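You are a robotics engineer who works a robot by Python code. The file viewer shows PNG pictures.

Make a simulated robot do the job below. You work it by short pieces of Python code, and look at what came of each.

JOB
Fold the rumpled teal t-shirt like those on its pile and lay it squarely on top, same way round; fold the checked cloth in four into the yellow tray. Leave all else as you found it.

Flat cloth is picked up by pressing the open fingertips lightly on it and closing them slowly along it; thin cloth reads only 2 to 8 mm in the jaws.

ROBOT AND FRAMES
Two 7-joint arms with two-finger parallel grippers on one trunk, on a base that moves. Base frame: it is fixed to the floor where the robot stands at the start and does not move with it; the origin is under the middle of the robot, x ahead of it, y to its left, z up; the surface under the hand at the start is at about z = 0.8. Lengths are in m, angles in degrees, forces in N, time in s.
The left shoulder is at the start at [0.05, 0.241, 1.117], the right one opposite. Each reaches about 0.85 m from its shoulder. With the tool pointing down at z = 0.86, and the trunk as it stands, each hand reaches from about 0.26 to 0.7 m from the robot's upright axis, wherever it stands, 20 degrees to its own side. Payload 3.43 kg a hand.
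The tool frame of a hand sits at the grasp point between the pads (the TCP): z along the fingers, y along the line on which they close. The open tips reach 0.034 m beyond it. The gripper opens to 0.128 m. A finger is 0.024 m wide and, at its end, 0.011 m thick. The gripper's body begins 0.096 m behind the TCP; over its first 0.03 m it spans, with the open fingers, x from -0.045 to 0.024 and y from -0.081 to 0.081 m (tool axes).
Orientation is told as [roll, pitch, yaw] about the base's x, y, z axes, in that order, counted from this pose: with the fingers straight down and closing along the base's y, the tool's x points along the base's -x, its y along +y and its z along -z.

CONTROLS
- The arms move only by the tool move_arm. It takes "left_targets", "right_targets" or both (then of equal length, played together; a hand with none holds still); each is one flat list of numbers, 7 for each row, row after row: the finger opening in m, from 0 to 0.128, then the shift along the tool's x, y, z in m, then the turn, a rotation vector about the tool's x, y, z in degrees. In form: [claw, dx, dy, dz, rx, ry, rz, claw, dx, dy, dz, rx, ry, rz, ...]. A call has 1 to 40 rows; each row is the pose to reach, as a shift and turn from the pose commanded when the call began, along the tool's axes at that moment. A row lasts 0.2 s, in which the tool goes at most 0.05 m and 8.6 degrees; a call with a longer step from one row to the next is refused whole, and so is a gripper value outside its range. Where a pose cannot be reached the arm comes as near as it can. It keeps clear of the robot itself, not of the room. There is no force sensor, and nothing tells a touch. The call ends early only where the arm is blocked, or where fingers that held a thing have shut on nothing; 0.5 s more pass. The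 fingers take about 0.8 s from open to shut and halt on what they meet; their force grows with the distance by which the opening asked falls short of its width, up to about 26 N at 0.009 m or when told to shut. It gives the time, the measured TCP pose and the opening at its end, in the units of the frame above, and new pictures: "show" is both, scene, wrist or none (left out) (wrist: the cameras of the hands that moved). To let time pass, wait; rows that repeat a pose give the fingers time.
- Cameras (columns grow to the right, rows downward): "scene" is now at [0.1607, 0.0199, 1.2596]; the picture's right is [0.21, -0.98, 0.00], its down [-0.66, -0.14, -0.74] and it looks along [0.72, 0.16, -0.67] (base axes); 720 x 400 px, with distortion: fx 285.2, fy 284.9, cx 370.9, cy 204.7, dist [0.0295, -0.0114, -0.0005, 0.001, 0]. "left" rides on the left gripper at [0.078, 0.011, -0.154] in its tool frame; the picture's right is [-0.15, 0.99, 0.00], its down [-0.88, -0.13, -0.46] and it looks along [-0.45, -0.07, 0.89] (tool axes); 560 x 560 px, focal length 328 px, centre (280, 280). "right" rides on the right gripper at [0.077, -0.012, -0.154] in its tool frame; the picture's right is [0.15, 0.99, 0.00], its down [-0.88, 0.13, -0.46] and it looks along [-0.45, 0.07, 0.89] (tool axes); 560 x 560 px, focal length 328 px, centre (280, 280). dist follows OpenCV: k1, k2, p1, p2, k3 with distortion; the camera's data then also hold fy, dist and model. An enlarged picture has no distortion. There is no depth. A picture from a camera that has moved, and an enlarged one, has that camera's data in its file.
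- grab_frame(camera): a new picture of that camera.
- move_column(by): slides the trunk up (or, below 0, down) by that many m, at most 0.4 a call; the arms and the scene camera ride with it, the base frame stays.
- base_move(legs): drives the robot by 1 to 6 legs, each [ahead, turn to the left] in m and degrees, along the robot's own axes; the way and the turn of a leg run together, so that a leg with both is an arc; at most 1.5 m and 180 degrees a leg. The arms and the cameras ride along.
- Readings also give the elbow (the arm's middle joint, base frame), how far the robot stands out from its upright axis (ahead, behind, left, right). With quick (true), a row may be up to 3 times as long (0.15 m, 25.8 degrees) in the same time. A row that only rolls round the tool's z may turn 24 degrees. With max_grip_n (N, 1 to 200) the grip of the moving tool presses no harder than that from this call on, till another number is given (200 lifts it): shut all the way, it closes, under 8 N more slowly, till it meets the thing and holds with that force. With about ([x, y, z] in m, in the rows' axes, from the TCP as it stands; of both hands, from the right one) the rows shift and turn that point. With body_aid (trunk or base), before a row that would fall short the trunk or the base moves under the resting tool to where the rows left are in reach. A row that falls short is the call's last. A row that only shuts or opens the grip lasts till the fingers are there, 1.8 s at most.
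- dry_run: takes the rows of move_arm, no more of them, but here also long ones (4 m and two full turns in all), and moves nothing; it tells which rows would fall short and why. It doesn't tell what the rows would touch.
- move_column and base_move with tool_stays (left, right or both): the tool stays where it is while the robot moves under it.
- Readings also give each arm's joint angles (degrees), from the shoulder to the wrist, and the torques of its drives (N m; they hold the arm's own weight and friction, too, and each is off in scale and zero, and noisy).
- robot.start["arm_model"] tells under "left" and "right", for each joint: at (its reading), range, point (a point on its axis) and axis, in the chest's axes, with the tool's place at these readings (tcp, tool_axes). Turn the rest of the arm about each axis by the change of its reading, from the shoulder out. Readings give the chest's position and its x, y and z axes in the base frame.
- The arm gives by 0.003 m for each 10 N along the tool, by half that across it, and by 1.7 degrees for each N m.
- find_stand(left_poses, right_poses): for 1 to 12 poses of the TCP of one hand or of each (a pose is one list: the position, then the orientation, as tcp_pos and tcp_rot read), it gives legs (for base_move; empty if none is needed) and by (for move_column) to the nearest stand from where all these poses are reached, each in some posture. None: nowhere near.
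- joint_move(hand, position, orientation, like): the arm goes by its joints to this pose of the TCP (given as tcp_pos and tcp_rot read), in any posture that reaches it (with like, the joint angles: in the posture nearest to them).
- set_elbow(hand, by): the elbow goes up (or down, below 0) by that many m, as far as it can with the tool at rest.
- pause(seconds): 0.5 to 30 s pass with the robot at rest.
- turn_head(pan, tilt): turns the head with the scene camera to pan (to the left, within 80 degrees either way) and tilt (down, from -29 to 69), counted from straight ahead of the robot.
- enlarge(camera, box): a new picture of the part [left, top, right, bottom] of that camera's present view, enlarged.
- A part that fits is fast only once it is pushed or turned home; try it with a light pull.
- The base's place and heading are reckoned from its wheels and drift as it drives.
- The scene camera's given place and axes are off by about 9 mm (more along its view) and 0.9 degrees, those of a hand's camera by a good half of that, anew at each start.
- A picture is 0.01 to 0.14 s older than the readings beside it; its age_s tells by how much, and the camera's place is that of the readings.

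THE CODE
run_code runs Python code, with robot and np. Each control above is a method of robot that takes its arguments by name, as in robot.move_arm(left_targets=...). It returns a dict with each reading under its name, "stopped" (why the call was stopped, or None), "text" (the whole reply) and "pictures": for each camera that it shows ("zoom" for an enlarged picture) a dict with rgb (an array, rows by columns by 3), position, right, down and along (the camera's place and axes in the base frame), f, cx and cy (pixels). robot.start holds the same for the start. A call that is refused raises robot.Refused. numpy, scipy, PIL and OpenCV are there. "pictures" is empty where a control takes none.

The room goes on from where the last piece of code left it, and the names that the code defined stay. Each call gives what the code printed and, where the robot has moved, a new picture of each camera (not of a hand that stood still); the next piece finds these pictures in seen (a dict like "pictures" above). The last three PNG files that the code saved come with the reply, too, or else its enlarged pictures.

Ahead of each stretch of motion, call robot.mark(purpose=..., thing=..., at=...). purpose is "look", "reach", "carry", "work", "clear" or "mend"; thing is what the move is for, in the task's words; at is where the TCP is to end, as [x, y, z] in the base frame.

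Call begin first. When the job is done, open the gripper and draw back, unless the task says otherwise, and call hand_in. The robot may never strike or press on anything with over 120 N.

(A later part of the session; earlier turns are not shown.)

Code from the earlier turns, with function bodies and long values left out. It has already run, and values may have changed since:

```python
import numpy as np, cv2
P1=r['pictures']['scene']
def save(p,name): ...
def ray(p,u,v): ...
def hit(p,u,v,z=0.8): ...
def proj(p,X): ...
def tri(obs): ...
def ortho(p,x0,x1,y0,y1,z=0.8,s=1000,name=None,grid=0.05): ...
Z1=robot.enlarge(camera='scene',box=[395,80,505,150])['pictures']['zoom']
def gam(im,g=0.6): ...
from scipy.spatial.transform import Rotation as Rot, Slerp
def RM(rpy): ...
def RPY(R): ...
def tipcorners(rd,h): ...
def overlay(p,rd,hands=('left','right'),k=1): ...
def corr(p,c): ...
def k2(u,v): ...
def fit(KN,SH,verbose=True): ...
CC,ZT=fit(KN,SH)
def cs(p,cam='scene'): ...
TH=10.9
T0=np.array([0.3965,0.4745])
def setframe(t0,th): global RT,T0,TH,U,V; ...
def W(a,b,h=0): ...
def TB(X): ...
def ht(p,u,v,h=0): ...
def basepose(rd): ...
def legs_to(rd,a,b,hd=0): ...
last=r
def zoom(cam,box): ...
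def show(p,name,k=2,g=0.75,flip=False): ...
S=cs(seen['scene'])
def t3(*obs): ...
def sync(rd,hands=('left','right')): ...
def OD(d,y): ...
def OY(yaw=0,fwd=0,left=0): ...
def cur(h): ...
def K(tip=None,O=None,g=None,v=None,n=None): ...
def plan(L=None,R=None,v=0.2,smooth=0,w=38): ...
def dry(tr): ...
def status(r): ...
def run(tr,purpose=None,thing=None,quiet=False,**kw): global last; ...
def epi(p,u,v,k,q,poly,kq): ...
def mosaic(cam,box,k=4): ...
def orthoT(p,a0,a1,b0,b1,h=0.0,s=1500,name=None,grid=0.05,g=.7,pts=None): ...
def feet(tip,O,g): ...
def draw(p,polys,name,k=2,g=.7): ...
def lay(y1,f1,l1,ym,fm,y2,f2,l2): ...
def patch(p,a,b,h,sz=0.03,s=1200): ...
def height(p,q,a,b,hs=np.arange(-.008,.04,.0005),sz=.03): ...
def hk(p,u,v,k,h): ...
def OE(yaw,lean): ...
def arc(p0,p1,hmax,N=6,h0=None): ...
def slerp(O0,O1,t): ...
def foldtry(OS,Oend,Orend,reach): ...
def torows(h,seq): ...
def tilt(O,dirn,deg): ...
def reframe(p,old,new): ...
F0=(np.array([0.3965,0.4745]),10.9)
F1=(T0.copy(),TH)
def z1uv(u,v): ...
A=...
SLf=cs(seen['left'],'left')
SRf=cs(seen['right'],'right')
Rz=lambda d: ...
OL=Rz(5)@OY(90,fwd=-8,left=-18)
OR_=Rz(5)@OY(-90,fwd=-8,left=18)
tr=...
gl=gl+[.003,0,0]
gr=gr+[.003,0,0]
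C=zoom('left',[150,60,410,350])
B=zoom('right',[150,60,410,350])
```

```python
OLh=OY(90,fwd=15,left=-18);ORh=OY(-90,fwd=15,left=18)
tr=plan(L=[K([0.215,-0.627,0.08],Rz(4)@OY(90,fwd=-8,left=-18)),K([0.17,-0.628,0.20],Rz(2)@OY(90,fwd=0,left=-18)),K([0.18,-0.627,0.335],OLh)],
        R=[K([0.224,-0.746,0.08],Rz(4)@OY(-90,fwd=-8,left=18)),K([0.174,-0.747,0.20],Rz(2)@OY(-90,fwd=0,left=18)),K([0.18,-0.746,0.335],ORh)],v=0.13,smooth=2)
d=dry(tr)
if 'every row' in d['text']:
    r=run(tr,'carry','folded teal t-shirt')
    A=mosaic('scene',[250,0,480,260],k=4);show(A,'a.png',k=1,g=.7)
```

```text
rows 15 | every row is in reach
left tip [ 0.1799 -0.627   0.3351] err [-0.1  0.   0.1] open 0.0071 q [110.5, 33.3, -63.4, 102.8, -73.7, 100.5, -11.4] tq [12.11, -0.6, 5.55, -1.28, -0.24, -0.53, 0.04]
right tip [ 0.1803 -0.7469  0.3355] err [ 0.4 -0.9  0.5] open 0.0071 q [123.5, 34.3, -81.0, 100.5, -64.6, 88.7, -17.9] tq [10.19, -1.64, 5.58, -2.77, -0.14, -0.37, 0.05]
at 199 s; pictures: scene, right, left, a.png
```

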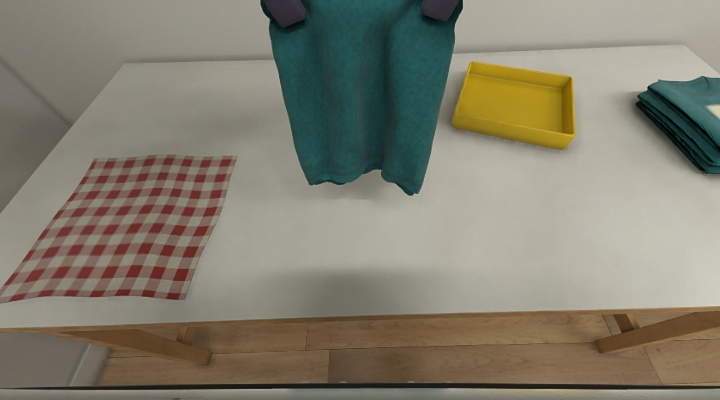

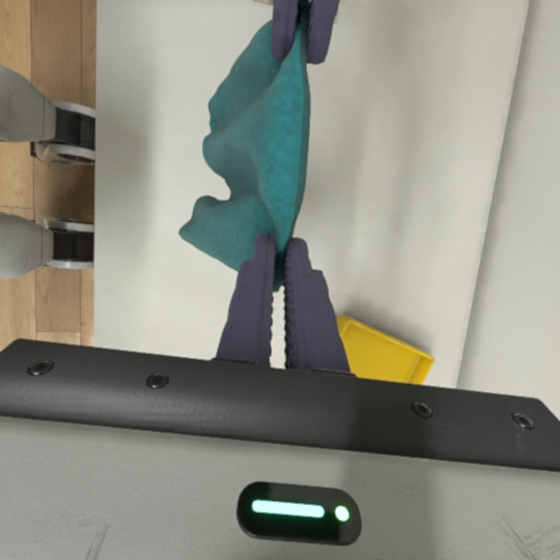

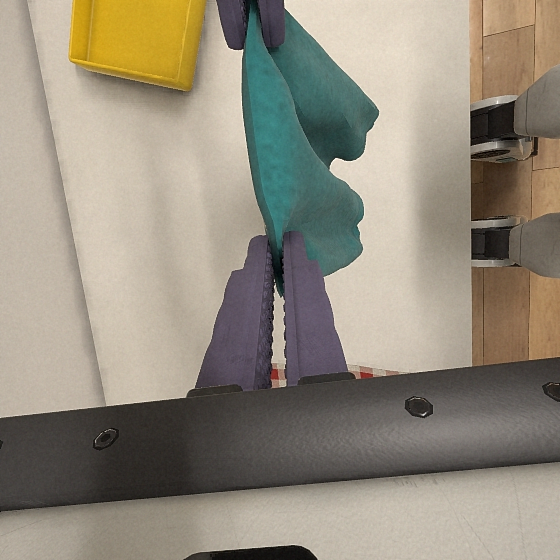

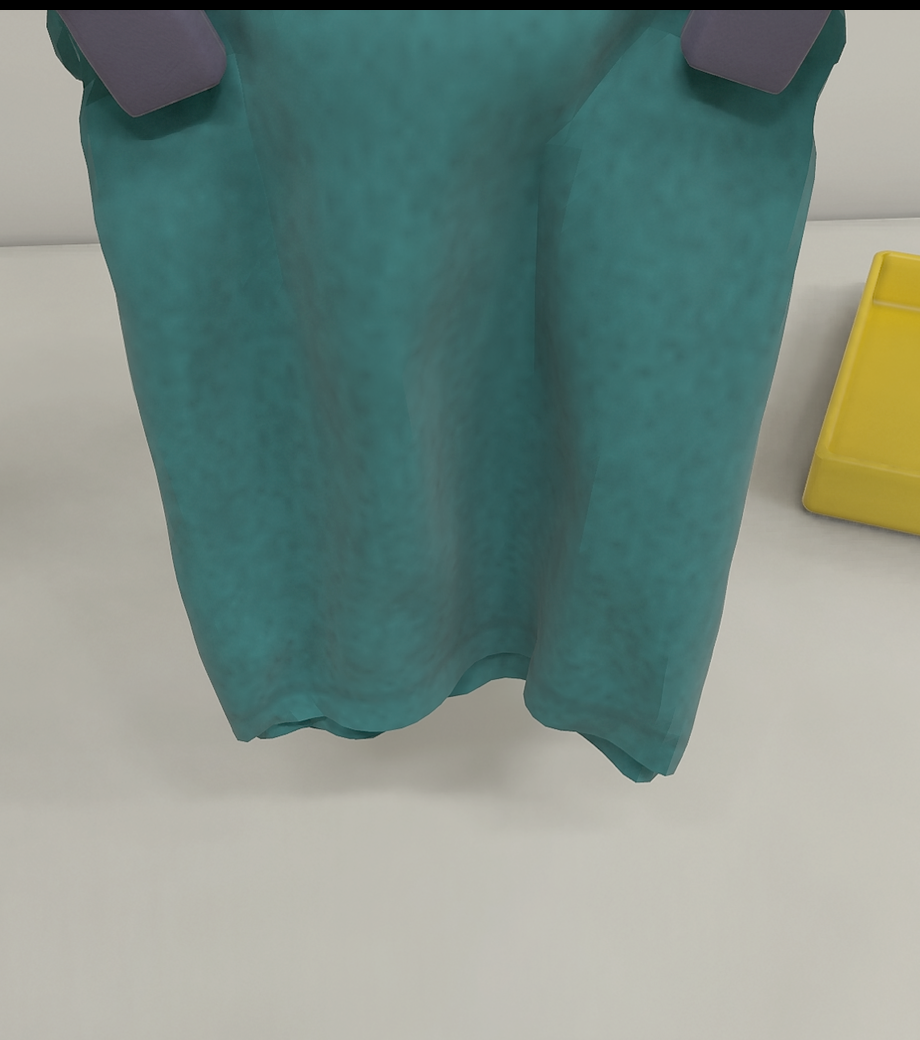

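```python
def laykeys(bc,hs,a_far=0.50,a_end=0.262,top=0.06):
    pr=[(0.40,0.345,45),(a_far,0.315,55),(a_far-0.005,0.262,52),(a_end+0.09,top+0.115,45),(a_end,top+0.03,45)]
    return [K([a_,bc+hs,h_],OY(90,fwd=f_,left=-18)) for a_,h_,f_ in pr],[K([a_,bc-hs,h_],OY(-90,fwd=f_,left=18)) for a_,h_,f_ in pr]
for off in(-0.22,-0.16):
    Lk,Rk=laykeys(-0.686+off,0.0595);dry(plan(L=Lk,R=Rk))
print('other table foot',ht(reframe(cs(P1),F0,F1),578,203,-ZT))
```

```text
rows 22 | every row is in reach
rows 21 | every row is in reach
other table foot [ 0.0309 -2.6106 -0.7979]
at 199 s; pictures: scene
```

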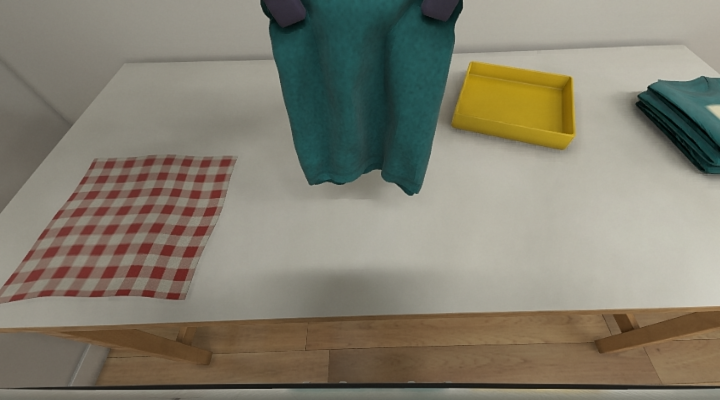

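```python
lg=legs_to(last,-0.26,-1.185);print(lg)
robot.mark(purpose='carry',thing='folded teal t-shirt',at=[round(float(x),3) for x in W(0.16,-1.255,0.365)])
r=robot.base_move(legs=lg);print(r['stopped'],r['robot x, y, heading'],r['left_opening'],r['right_opening'])
r=robot.turn_head(pan=-12,tilt=46);last=r;sync(r);status(r)
print(TB([*basepose(r)[:2],0]),basepose(r)[2]-TH)
```

```text
[[0, -90.41117305709035], [0.4990749678919502, 0], [0, 91.68117305709035]]
None [0.3772, -0.7232, 6.6] 0.0067 0.0069
left tip [ 0.1822 -1.1377  0.3352] err [0. 0. 0.] open 0.0067 q [110.4, 33.3, -63.3, 102.9, -73.9, 100.4, -11.2] tq [11.71, -1.2, 5.42, -1.51, -0.33, -0.46, 0.22]
right tip [ 0.1769 -1.2568  0.3354] err [0. 0. 0.] open 0.0069 q [123.4, 34.5, -80.8, 100.9, -64.9, 88.5, -18.1] tq [10.43, -1.66, 5.47, -2.42, -0.11, -0.36, 0.04]
[-0.2443 -1.1769 -0.7979] -3.9700000000000006
at 212 s; pictures: scene, right, left
```

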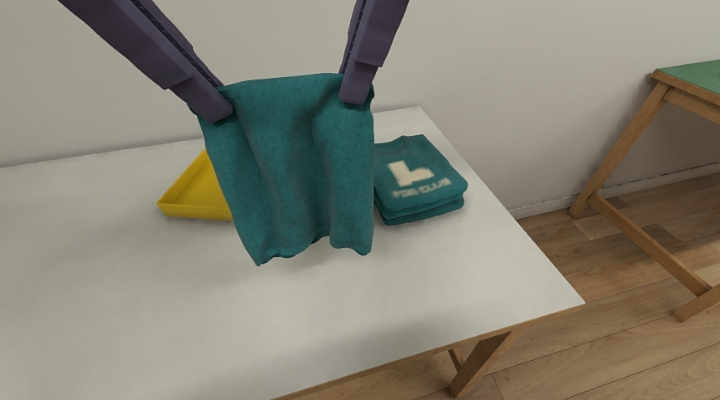

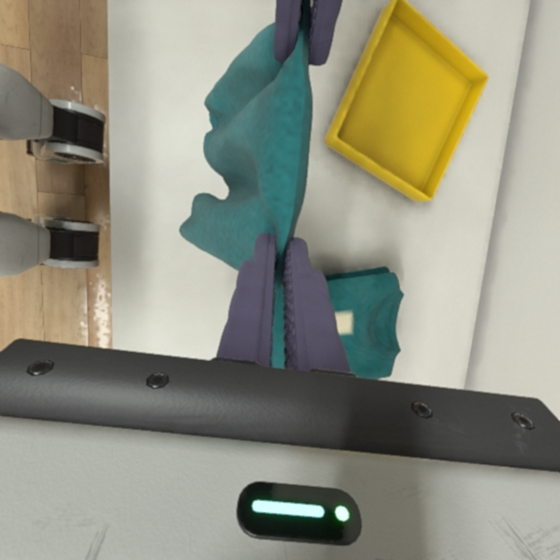

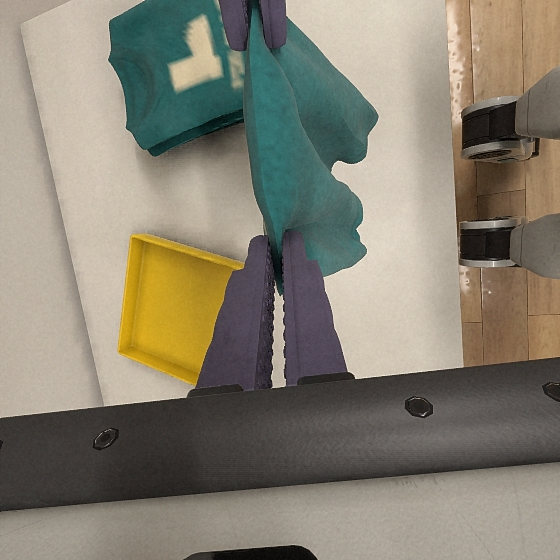

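```python
S2=cs(seen['scene']);SLf=cs(seen['left'],'left');SRf=cs(seen['right'],'right')
E=[hit(S2,585,302,ZT),hit(S2,276,398,ZT),hit(SRf,109,5,ZT),hit(SRf,111,340,ZT),hit(SLf,446,5,ZT),hit(SLf,464,362,ZT)]
print([np.round(TB(x)[:2],4) for x in E],'far corner',ht(S2,420,106),ht(SLf,19,21))
Et=np.array([TB(x)[:2] for x in E]);k_,c_=np.polyfit(Et[:,1],Et[:,0],1);print('slope',np.degrees(np.arctan(k_)),'a at corner',k_*Et[0,1]+c_)
A=zoom('scene',[350,125,490,235]);show(A,'a.png',k=2,g=.7)
C=zoom('left',[85,0,265,180]);show(C,'b.png',k=2,g=.7)
B=zoom('right',[290,245,430,385]);show(B,'c.png',k=1.5,g=.7)
```

```text
[array([ 0.0245, -1.5949]), array([ 0.0268, -1.0978]), array([ 0.0323, -0.9703]), array([ 0.0235, -1.4263]), array([ 0.0246, -1.4054]), array([ 0.0289, -0.9235])] far corner [ 0.7336 -1.6     0.    ] [ 0.7397 -1.6073  0.    ]
slope 0.5922613125057085 a at corner 0.023056581059498017
at 215 s; pictures: a.png, b.png, c.png
```

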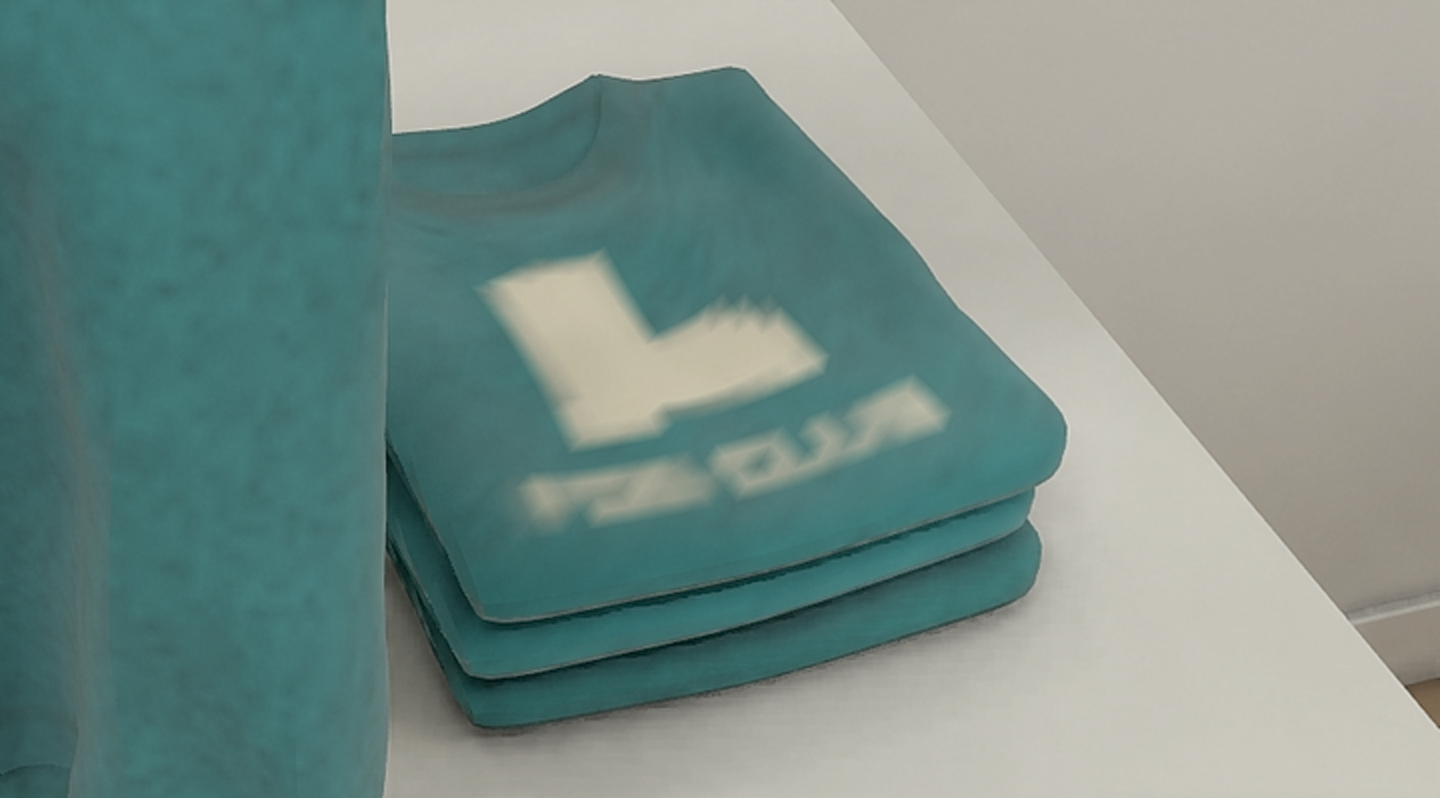

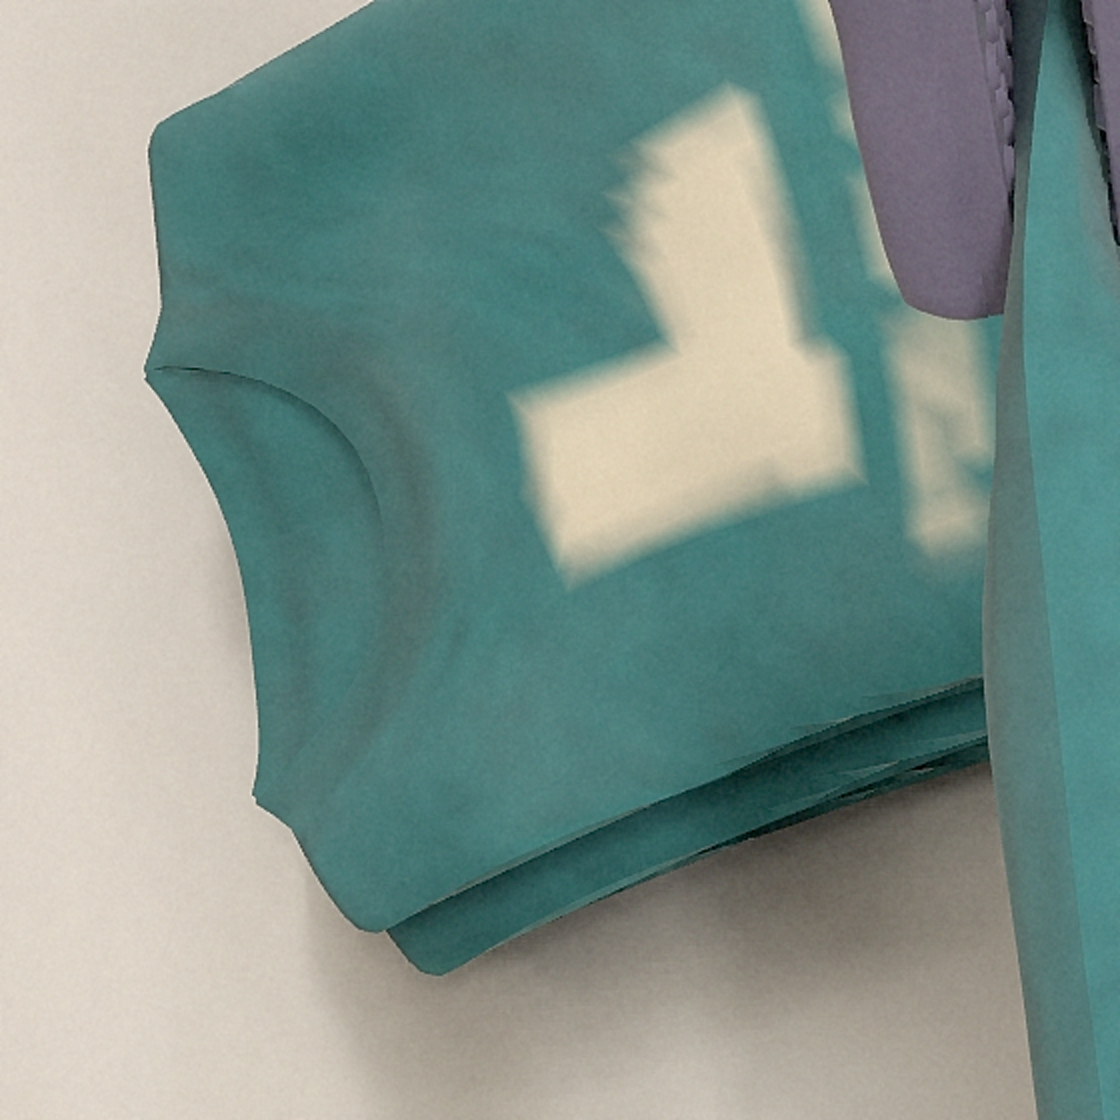

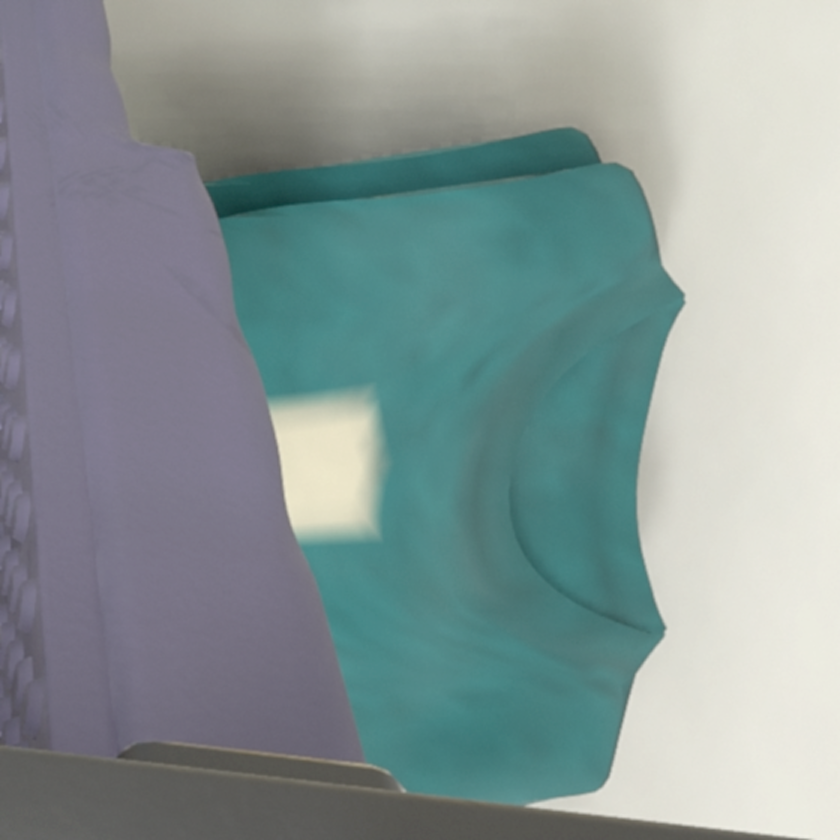

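```python
# near right table corner is (0.0035,-1.580) in the table frame
cw=W(0.0232,-1.595)[:2];th=TH-0.55
Un=np.array([np.cos(np.radians(th)),np.sin(np.radians(th))]);Vn=np.array([-Un[1],Un[0]])
setframe(cw-0.0035*Un+1.580*Vn,th);F2=(T0.copy(),TH)
print('neckR',t3((A,596,74,2),(C,146,374,2),(B,665,631,1.5)))
print('neckL',t3((C,254,798,2),(B,685,299,1.5)))
print('cornerR',t3((A,738,68,2),(C,154,128,2),(B,603,789,1.5)))
print('cornerL',t3((C,372,931,2),(B,622,165,1.5)))
print('boot tl',t3((A,483,289,2),(C,570,585,2),(B,374,387,1.5)),'tr',t3((A,603,252,2),(C,512,398,2),(B,378,538,1.5)))
print('toe',t3((A,827,360,2),(C,738,86,2)),'heel',t3((A,573,449,2),(C,864,480,2)))
z1=reframe(cs(Z1),F0,F2)
print('nearL',t3((A,484,612,2),(z1,*z1uv(870,505),1)),'nearR',t3((A,1066,435,2),(z1,*z1uv(1313,290),1)))
print('robot',TB([*basepose(last)[:2],0]),basepose(last)[2]-TH);status(last)
save(np.hstack([orthoT(p_,.18,.52,-1.54,-1.26,h=.06,s=1800,grid=.02) for p_ in(A,C,B)]),'a.png')
```

```text
neckR (array([ 0.4943, -1.4359,  0.0478]), np.float64(0.0009))
neckL (array([ 0.4807, -1.3289,  0.0541]), np.float64(0.0))
cornerR (array([ 0.4711, -1.4812,  0.0567]), np.float64(0.0015))
cornerL (array([ 0.4492, -1.2888,  0.0586]), np.float64(0.0003))
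boot tl (array([ 0.3792, -1.3557,  0.0536]), np.float64(0.0015)) tr (array([ 0.3858, -1.3992,  0.0542]), np.float64(0.0006))
toe (array([ 0.3144, -1.4446,  0.0559]), np.float64(0.0004)) heel (array([ 0.2975, -1.3581,  0.0563]), np.float64(0.0002))
nearL (array([ 0.2383, -1.3133,  0.0588]), np.float64(0.002)) nearR (array([ 0.2558, -1.4936,  0.0579]), np.float64(0.0047))
robot [-0.268  -1.1645 -0.7979] -3.42
left tip [ 0.1581 -1.1212  0.3352] err [0. 0. 0.] open 0.0067 q [110.4, 33.3, -63.3, 102.9, -73.9, 100.4, -11.2] tq [11.71, -1.2, 5.42, -1.51, -0.33, -0.46, 0.22]
right tip [ 0.1539 -1.2404  0.3354] err [0. 0. 0.] open 0.0069 q [123.4, 34.5, -80.8, 100.9, -64.9, 88.5, -18.1] tq [10.43, -1.66, 5.47, -2.42, -0.11, -0.36, 0.04]
at 215 s; pictures: a.png
```

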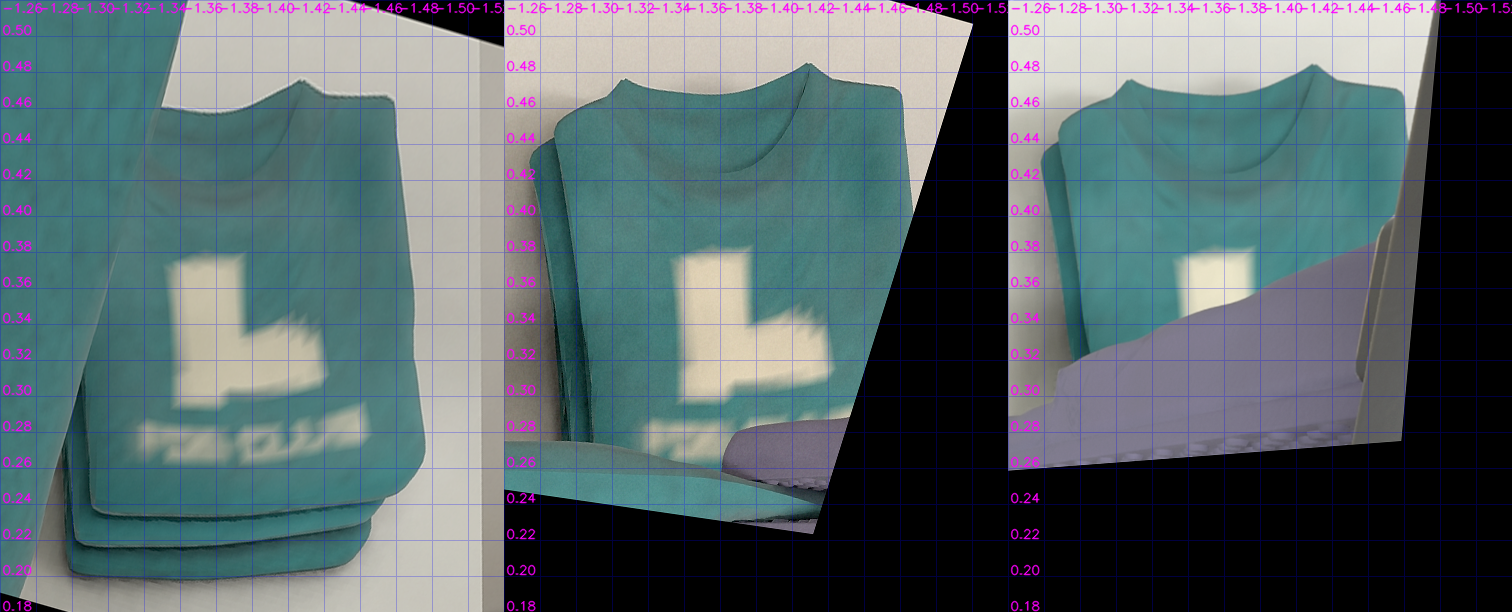

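```python
PA=5.5;dA=np.array([np.cos(np.radians(PA)),np.sin(np.radians(PA)),0]);nA=np.array([-dA[1],dA[0],0]);PC=np.array([0.362,-1.393,0]);HS=0.060
def pk(s,h,f,v=None,g=None):
    c=PC+dA*s+[0,0,h]
    return K(c+nA*HS,Rz(PA)@OY(90,fwd=f,left=-18),g,v),K(c-nA*HS,Rz(PA)@OY(-90,fwd=f,left=18),g,v)
def pplan(lst,**kw):
    ks=[pk(*x) for x in lst];return plan(L=[k[0] for k in ks],R=[k[1] for k in ks],**kw)
dry(pplan([(0.0,0.345,42),(0.14,0.325,55),(0.145,0.255,55),(0.02,0.165,52),(-0.094,0.088,52)]))
tr=pplan([(0.0,0.345,42),(0.135,0.33,55,0.12),(0.145,0.255,55,0.08)],v=0.15,smooth=2)
d=dry(tr)
if 'every row' in d['text']:
    r=run(tr,'carry','folded teal t-shirt')
    A=mosaic('scene',[290,0,520,240],k=4);show(A,'a.png',k=1,g=.7)
```

```text
rows 22 | left hand would fall short: row 12 (row 12: the arm would meet the robot's body; short by 0.017 m and 2.0 degrees; another posture of the arm reaches the last pose; with body_aid the robot looks for a place from which the rows are in reach)
rows 22 | left hand would fall short: row 18 (row 18: the arm would meet the robot's body; short by 0.006 m and 0.0 degrees; another posture of the arm reaches the last pose; with body_aid the robot looks for a place from which the rows are in reach)
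at 215 s; pictures: scene
```

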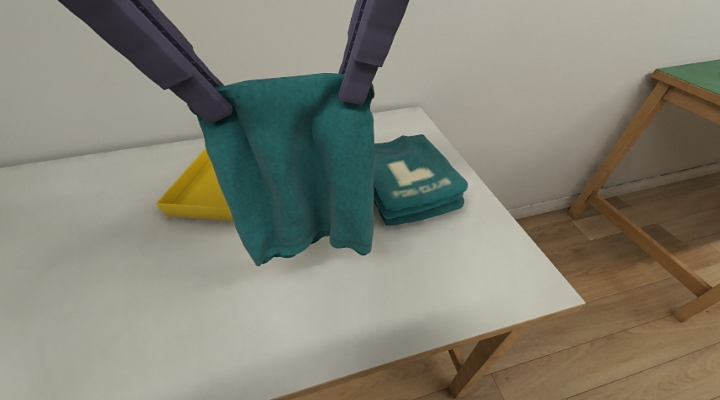

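```python
def pk(s,h,f,v=None,g=None,ll=-28):
    c=PC+dA*s+[0,0,h]
    return K(c+nA*HS,Rz(PA)@Rot.from_euler('y',-f,degrees=True).as_matrix()@OY(90,left=ll),g,v),K(c-nA*HS,Rz(PA)@Rot.from_euler('y',-f,degrees=True).as_matrix()@OY(-90,left=12),g,v)
d0=dry(pplan([(0.0,0.345,42),(0.135,0.33,58),(0.145,0.255,58),(0.02,0.165,55),(-0.094,0.088,52)]))
tr=pplan([(0.0,0.345,42),(0.135,0.33,58,0.12),(0.145,0.255,58,0.08)],v=0.15,smooth=2)
d=dry(tr)
if 'every row' in d['text'] and 'every row' in d0['text']:
    r=run(tr,'carry','folded teal t-shirt')
    A=mosaic('scene',[290,0,520,240],k=4);show(A,'a.png',k=1,g=.7)
```

```text
rows 22 | every row is in reach
rows 22 | every row is in reach
left tip [ 0.5002 -1.3203  0.2552] err [-0.3 -1.   0.2] open 0.0065 q [95.4, -3.1, -86.1, 48.4, -126.0, 44.0, -30.1] tq [18.48, -0.33, 5.31, 0.58, -0.58, -0.76, 0.08]
right tip [ 0.5121 -1.4385  0.2547] err [-0.   0.3 -0.3] open 0.0067 q [94.8, 38.5, -83.4, 62.1, -92.0, 41.4, -81.6] tq [16.13, -1.86, 6.4, 0.8, -0.01, -0.95, 0.08]
at 221 s; pictures: scene, right, left, a.png
```

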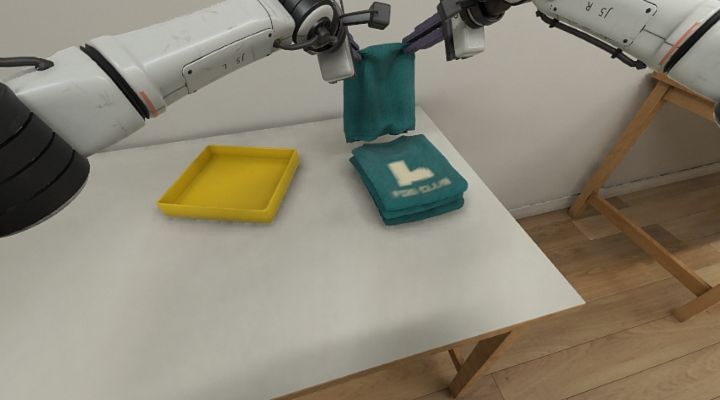

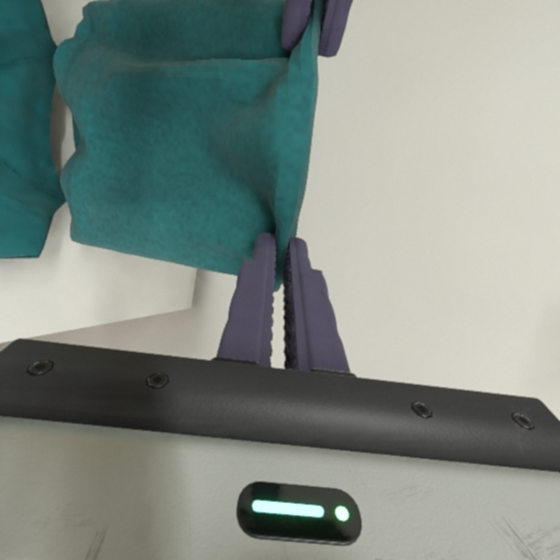

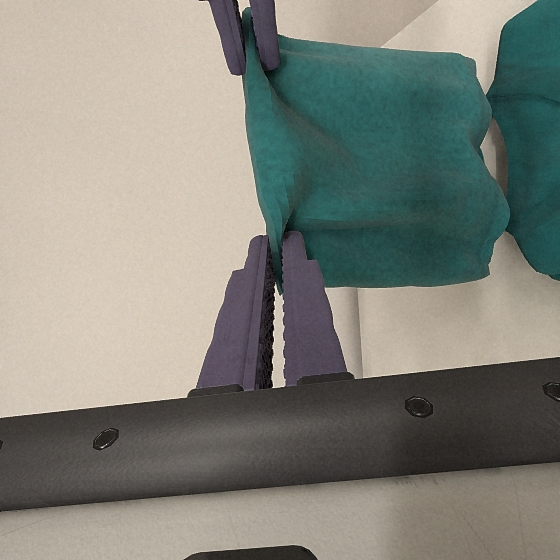

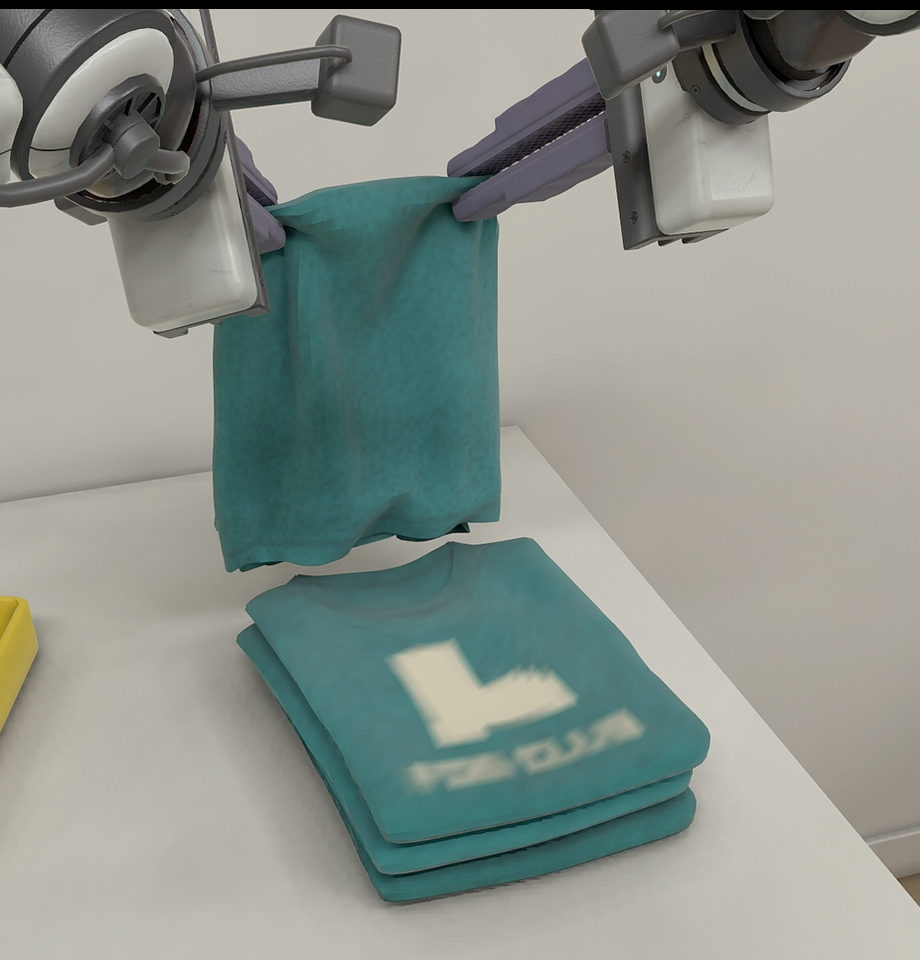

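```python
SLf=cs(seen['left'],'left');SRf=cs(seen['right'],'right')
print('hem right',t3((A,498,520,1),(SRf,71,239,1),(SLf,474,60,1)))
print('hem left',t3((A,228,571,1),(SLf,488,272,1)),t3((A,216,528,1),(SLf,480,280,1)))
print('hem bulge',t3((A,335,562,1),(SLf,508,220,1)),t3((A,335,562,1),(SRf,55,50,1)))
```

```text
hem right (array([ 0.4974, -1.4691,  0.0559]), np.float64(0.0014))
hem left (array([ 0.4974, -1.2898,  0.0491]), np.float64(0.0017)) (array([ 0.4825, -1.2848,  0.0889]), np.float64(0.0041))
hem bulge (array([ 0.4667, -1.3413,  0.0672]), np.float64(0.0084)) (array([ 0.4593, -1.3406,  0.0764]), np.float64(0.0085))
at 221 s; pictures: none, as the robot has not moved
```

```python
tr=pplan([(0.157,0.250,61,0.06),(0.157,0.232,61,0.06),(0.10,0.228,58),(0.02,0.18,55),(-0.05,0.125,53),(-0.082,0.094,52,0.06)],v=0.1,smooth=1)
d=dry(tr)
if 'every row' in d['text']:
    r=run(tr,'carry','folded teal t-shirt')
    A=mosaic('scene',[320,90,520,270],k=5);show(A,'a.png',k=1,g=.7)
```

```text
rows 21 | every row is in reach
left tip [ 0.2749 -1.3414  0.0942] err [ 0.3 -0.2  0.1] open 0.0065 q [81.3, 5.3, -95.8, 100.0, -156.6, 70.9, 13.4] tq [13.61, -2.02, 7.17, 2.19, -0.85, -0.06, 0.11]
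right tip [ 0.2865 -1.4602  0.0942] err [0.3 0.4 0. ] open 0.0067 q [79.7, 76.2, -90.9, 118.3, -125.5, 33.0, -45.2] tq [8.79, -0.01, 6.17, 1.61, -0.19, -0.57, 0.04]
at 226 s; pictures: scene, right, left, a.png
```

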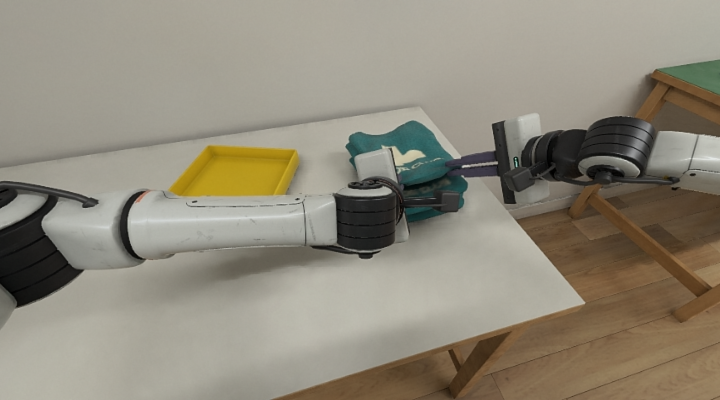

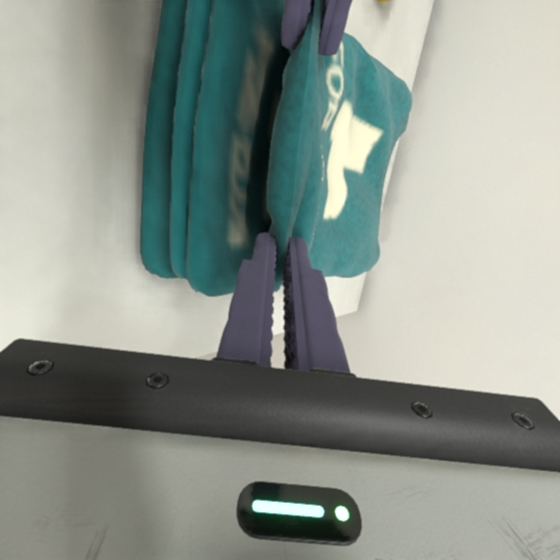

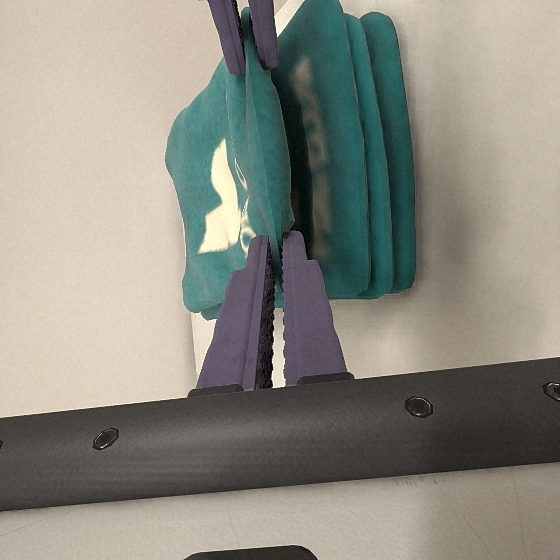

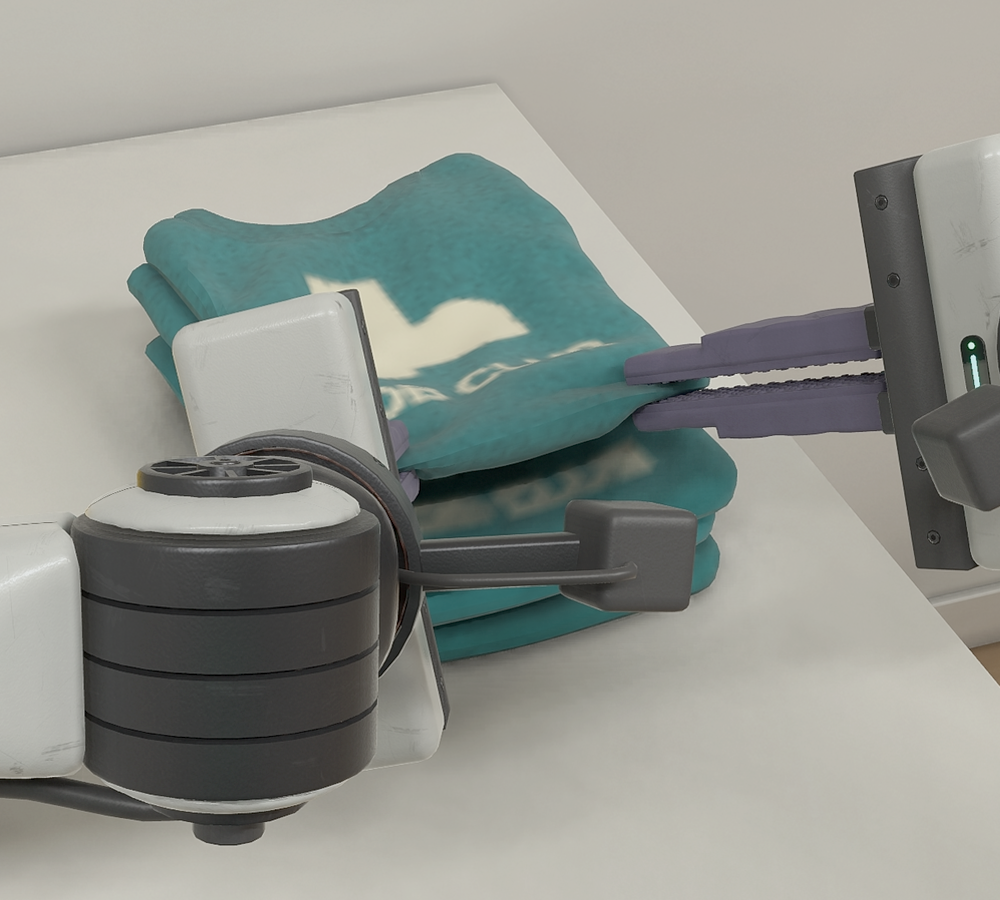

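```python
C=zoom('left',[150,0,430,330]);B=zoom('right',[130,0,440,320])
show(C,'a.png',k=2,g=.7);show(B,'b.png',k=2,g=.7)
print(cur('left')[0],cur('right')[0])
```

```text
[ 0.2746 -1.3411  0.094 ] [ 0.2861 -1.4606  0.094 ]
at 226 s; pictures: a.png, b.png
```

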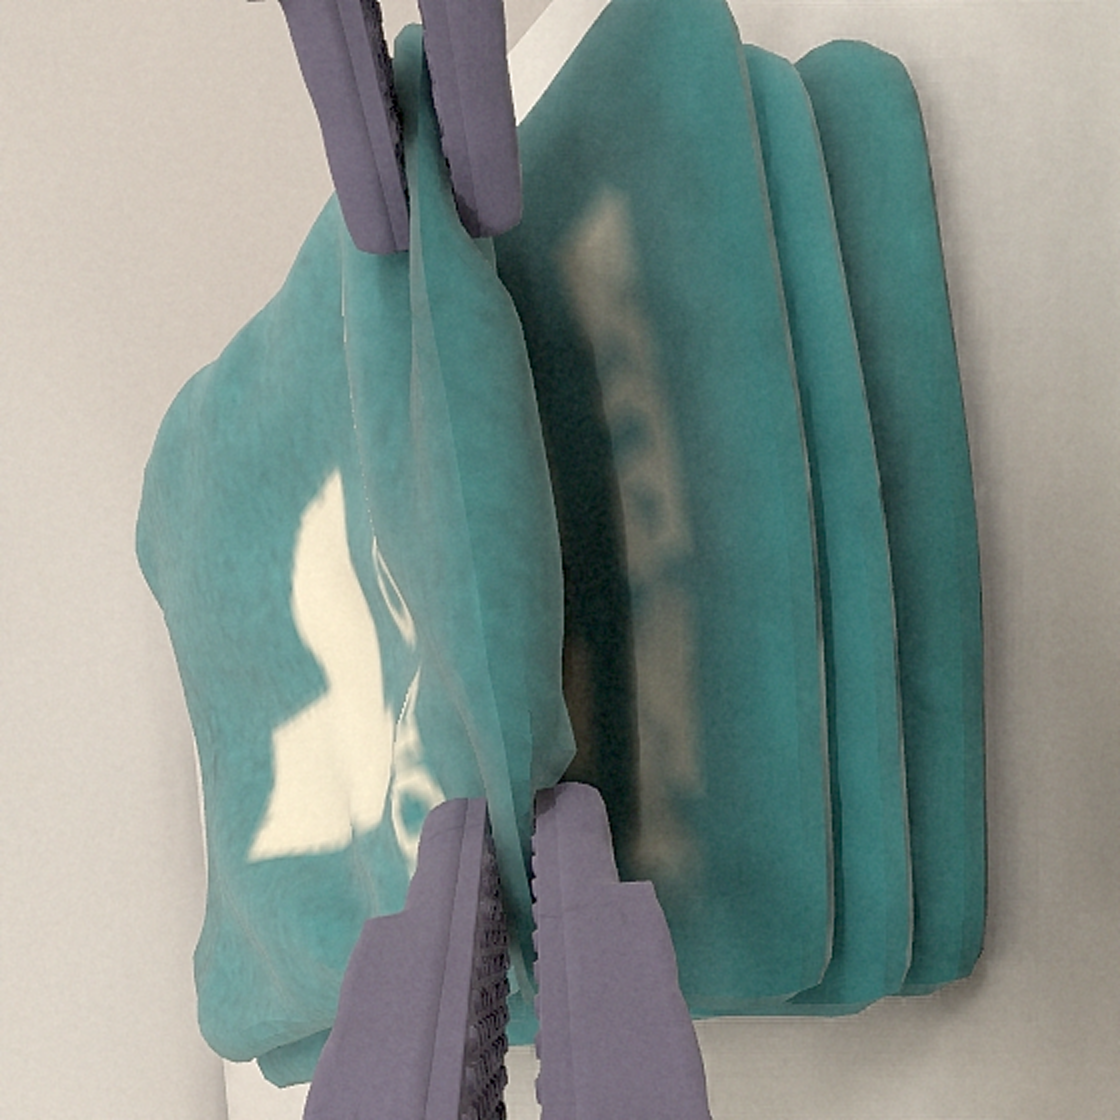

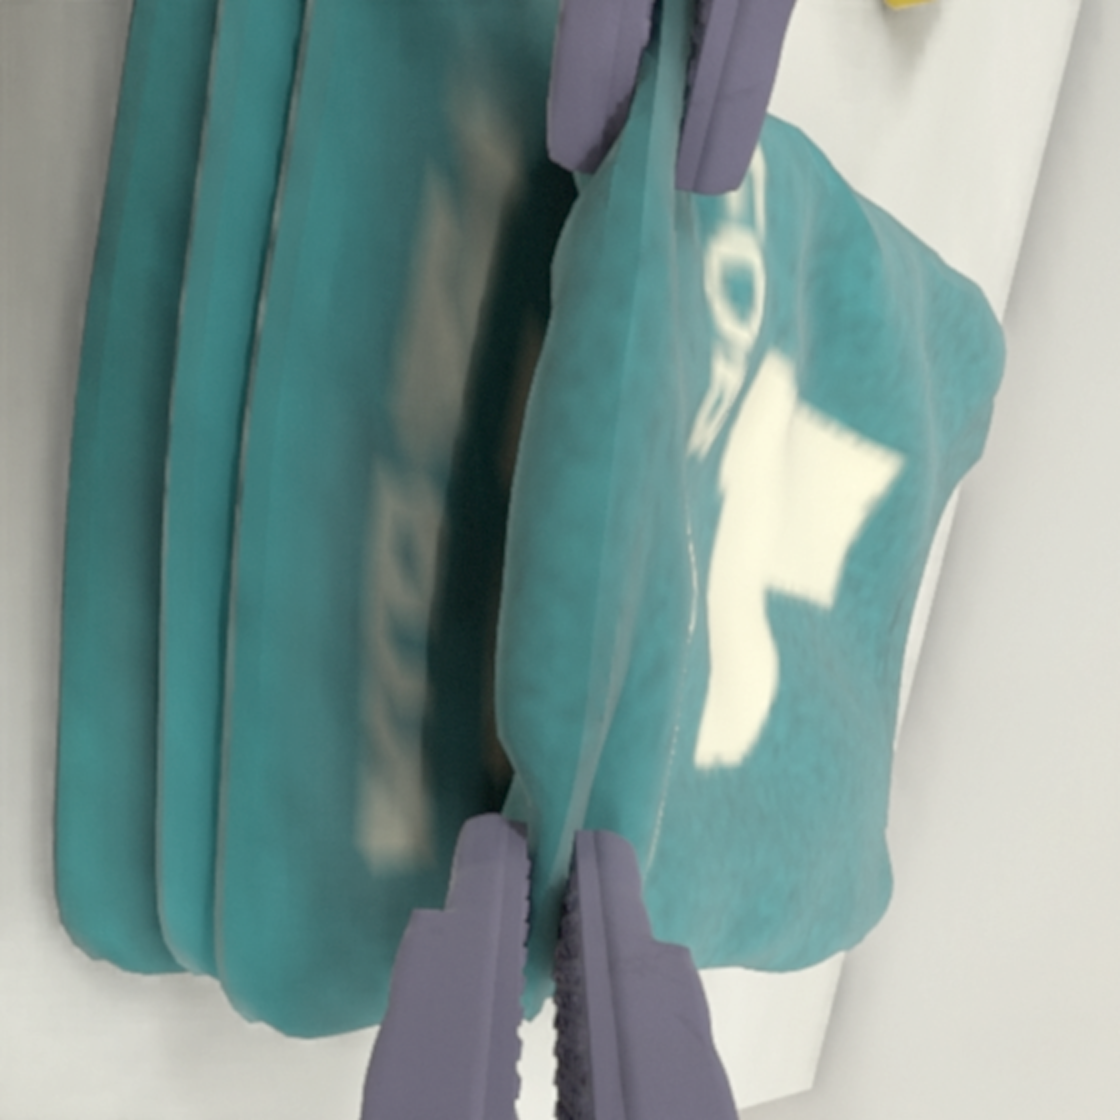

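```python
print('boot tl',t3((A,303,274,1),(C,247,861,2),(B,906,457,2)),'ref (0.379,-1.356)')
print('boot tr',t3((A,375,282,1),(C,273,730,2),(B,831,609,2)),'ref (0.386,-1.399)')
print('toe',t3((A,528,332,1),(C,338,468,2),(B,697,768,2)),'ref (0.314,-1.445)')
print('far L',t3((A,150,228,1),(C,205,1050,2)),t3((A,190,209,1),(C,195,965,2),(B,1003,345,2)))
print('far R',t3((A,465,153,1),(C,138,530,2),(B,888,890,2)))
print('fold tip R',t3((A,708,380,1),(C,408,24,2)))
print('pile near R',t3((A,737,475,1),(B,245,1015,2)),'pile far L',[hk(A,128,280,1,h_) for h_ in(.05,)])
```

```text
boot tl (array([ 0.4028, -1.349 ,  0.0953]), np.float64(0.0013)) ref (0.379,-1.356)
boot tr (array([ 0.4062, -1.3848,  0.083 ]), np.float64(0.0022)) ref (0.386,-1.399)
toe (array([ 0.3435, -1.4328,  0.0884]), np.float64(0.0016)) ref (0.314,-1.445)
far L (array([ 0.4667, -1.2925,  0.0902]), np.float64(0.001)) (array([ 0.4496, -1.3121,  0.1   ]), np.float64(0.0098))
far R (array([ 0.478 , -1.4563,  0.0942]), np.float64(0.0034))
fold tip R (array([ 0.2722, -1.4757,  0.105 ]), np.float64(0.0003))
pile near R (array([ 0.2577, -1.4927,  0.06  ]), np.float64(0.0022)) pile far L [array([ 0.4853, -1.282 ,  0.05  ])]
at 226 s; pictures: none, as the robot has not moved
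```

```python
PC=PC-nA*0.008
tr=pplan([(-0.104,0.089,52,0.04)])
d=dry(tr)
if 'every row' in d['text']:
    r=run(tr,'carry','folded teal t-shirt')
    A=mosaic('scene',[320,90,520,270],k=5);show(A,'a.png',k=1,g=.7)
    C=zoom('left',[150,0,430,330]);B=zoom('right',[130,0,440,320])
    save(np.hstack([draw(C,[],None,k=1.4),draw(B,[],None,k=1.4)]),'b.png')
```

```text
rows 3 | every row is in reach
left tip [ 0.253  -1.3514  0.0888] err [-0.5 -0.1 -0.3] open 0.0065 q [80.3, 3.0, -96.4, 101.4, -158.1, 74.2, 15.4] tq [12.78, -1.19, 6.7, 2.24, -0.9, -0.2, 0.13]
right tip [ 0.2652 -1.4701  0.089 ] err [ 0.1  0.5 -0.2] open 0.0067 q [78.3, 80.6, -91.2, 121.5, -126.2, 31.3, -45.6] tq [7.65, 0.32, 6.19, 1.86, -0.15, -0.57, 0.06]
at 227 s; pictures: scene, right, left, a.png, b.png
```

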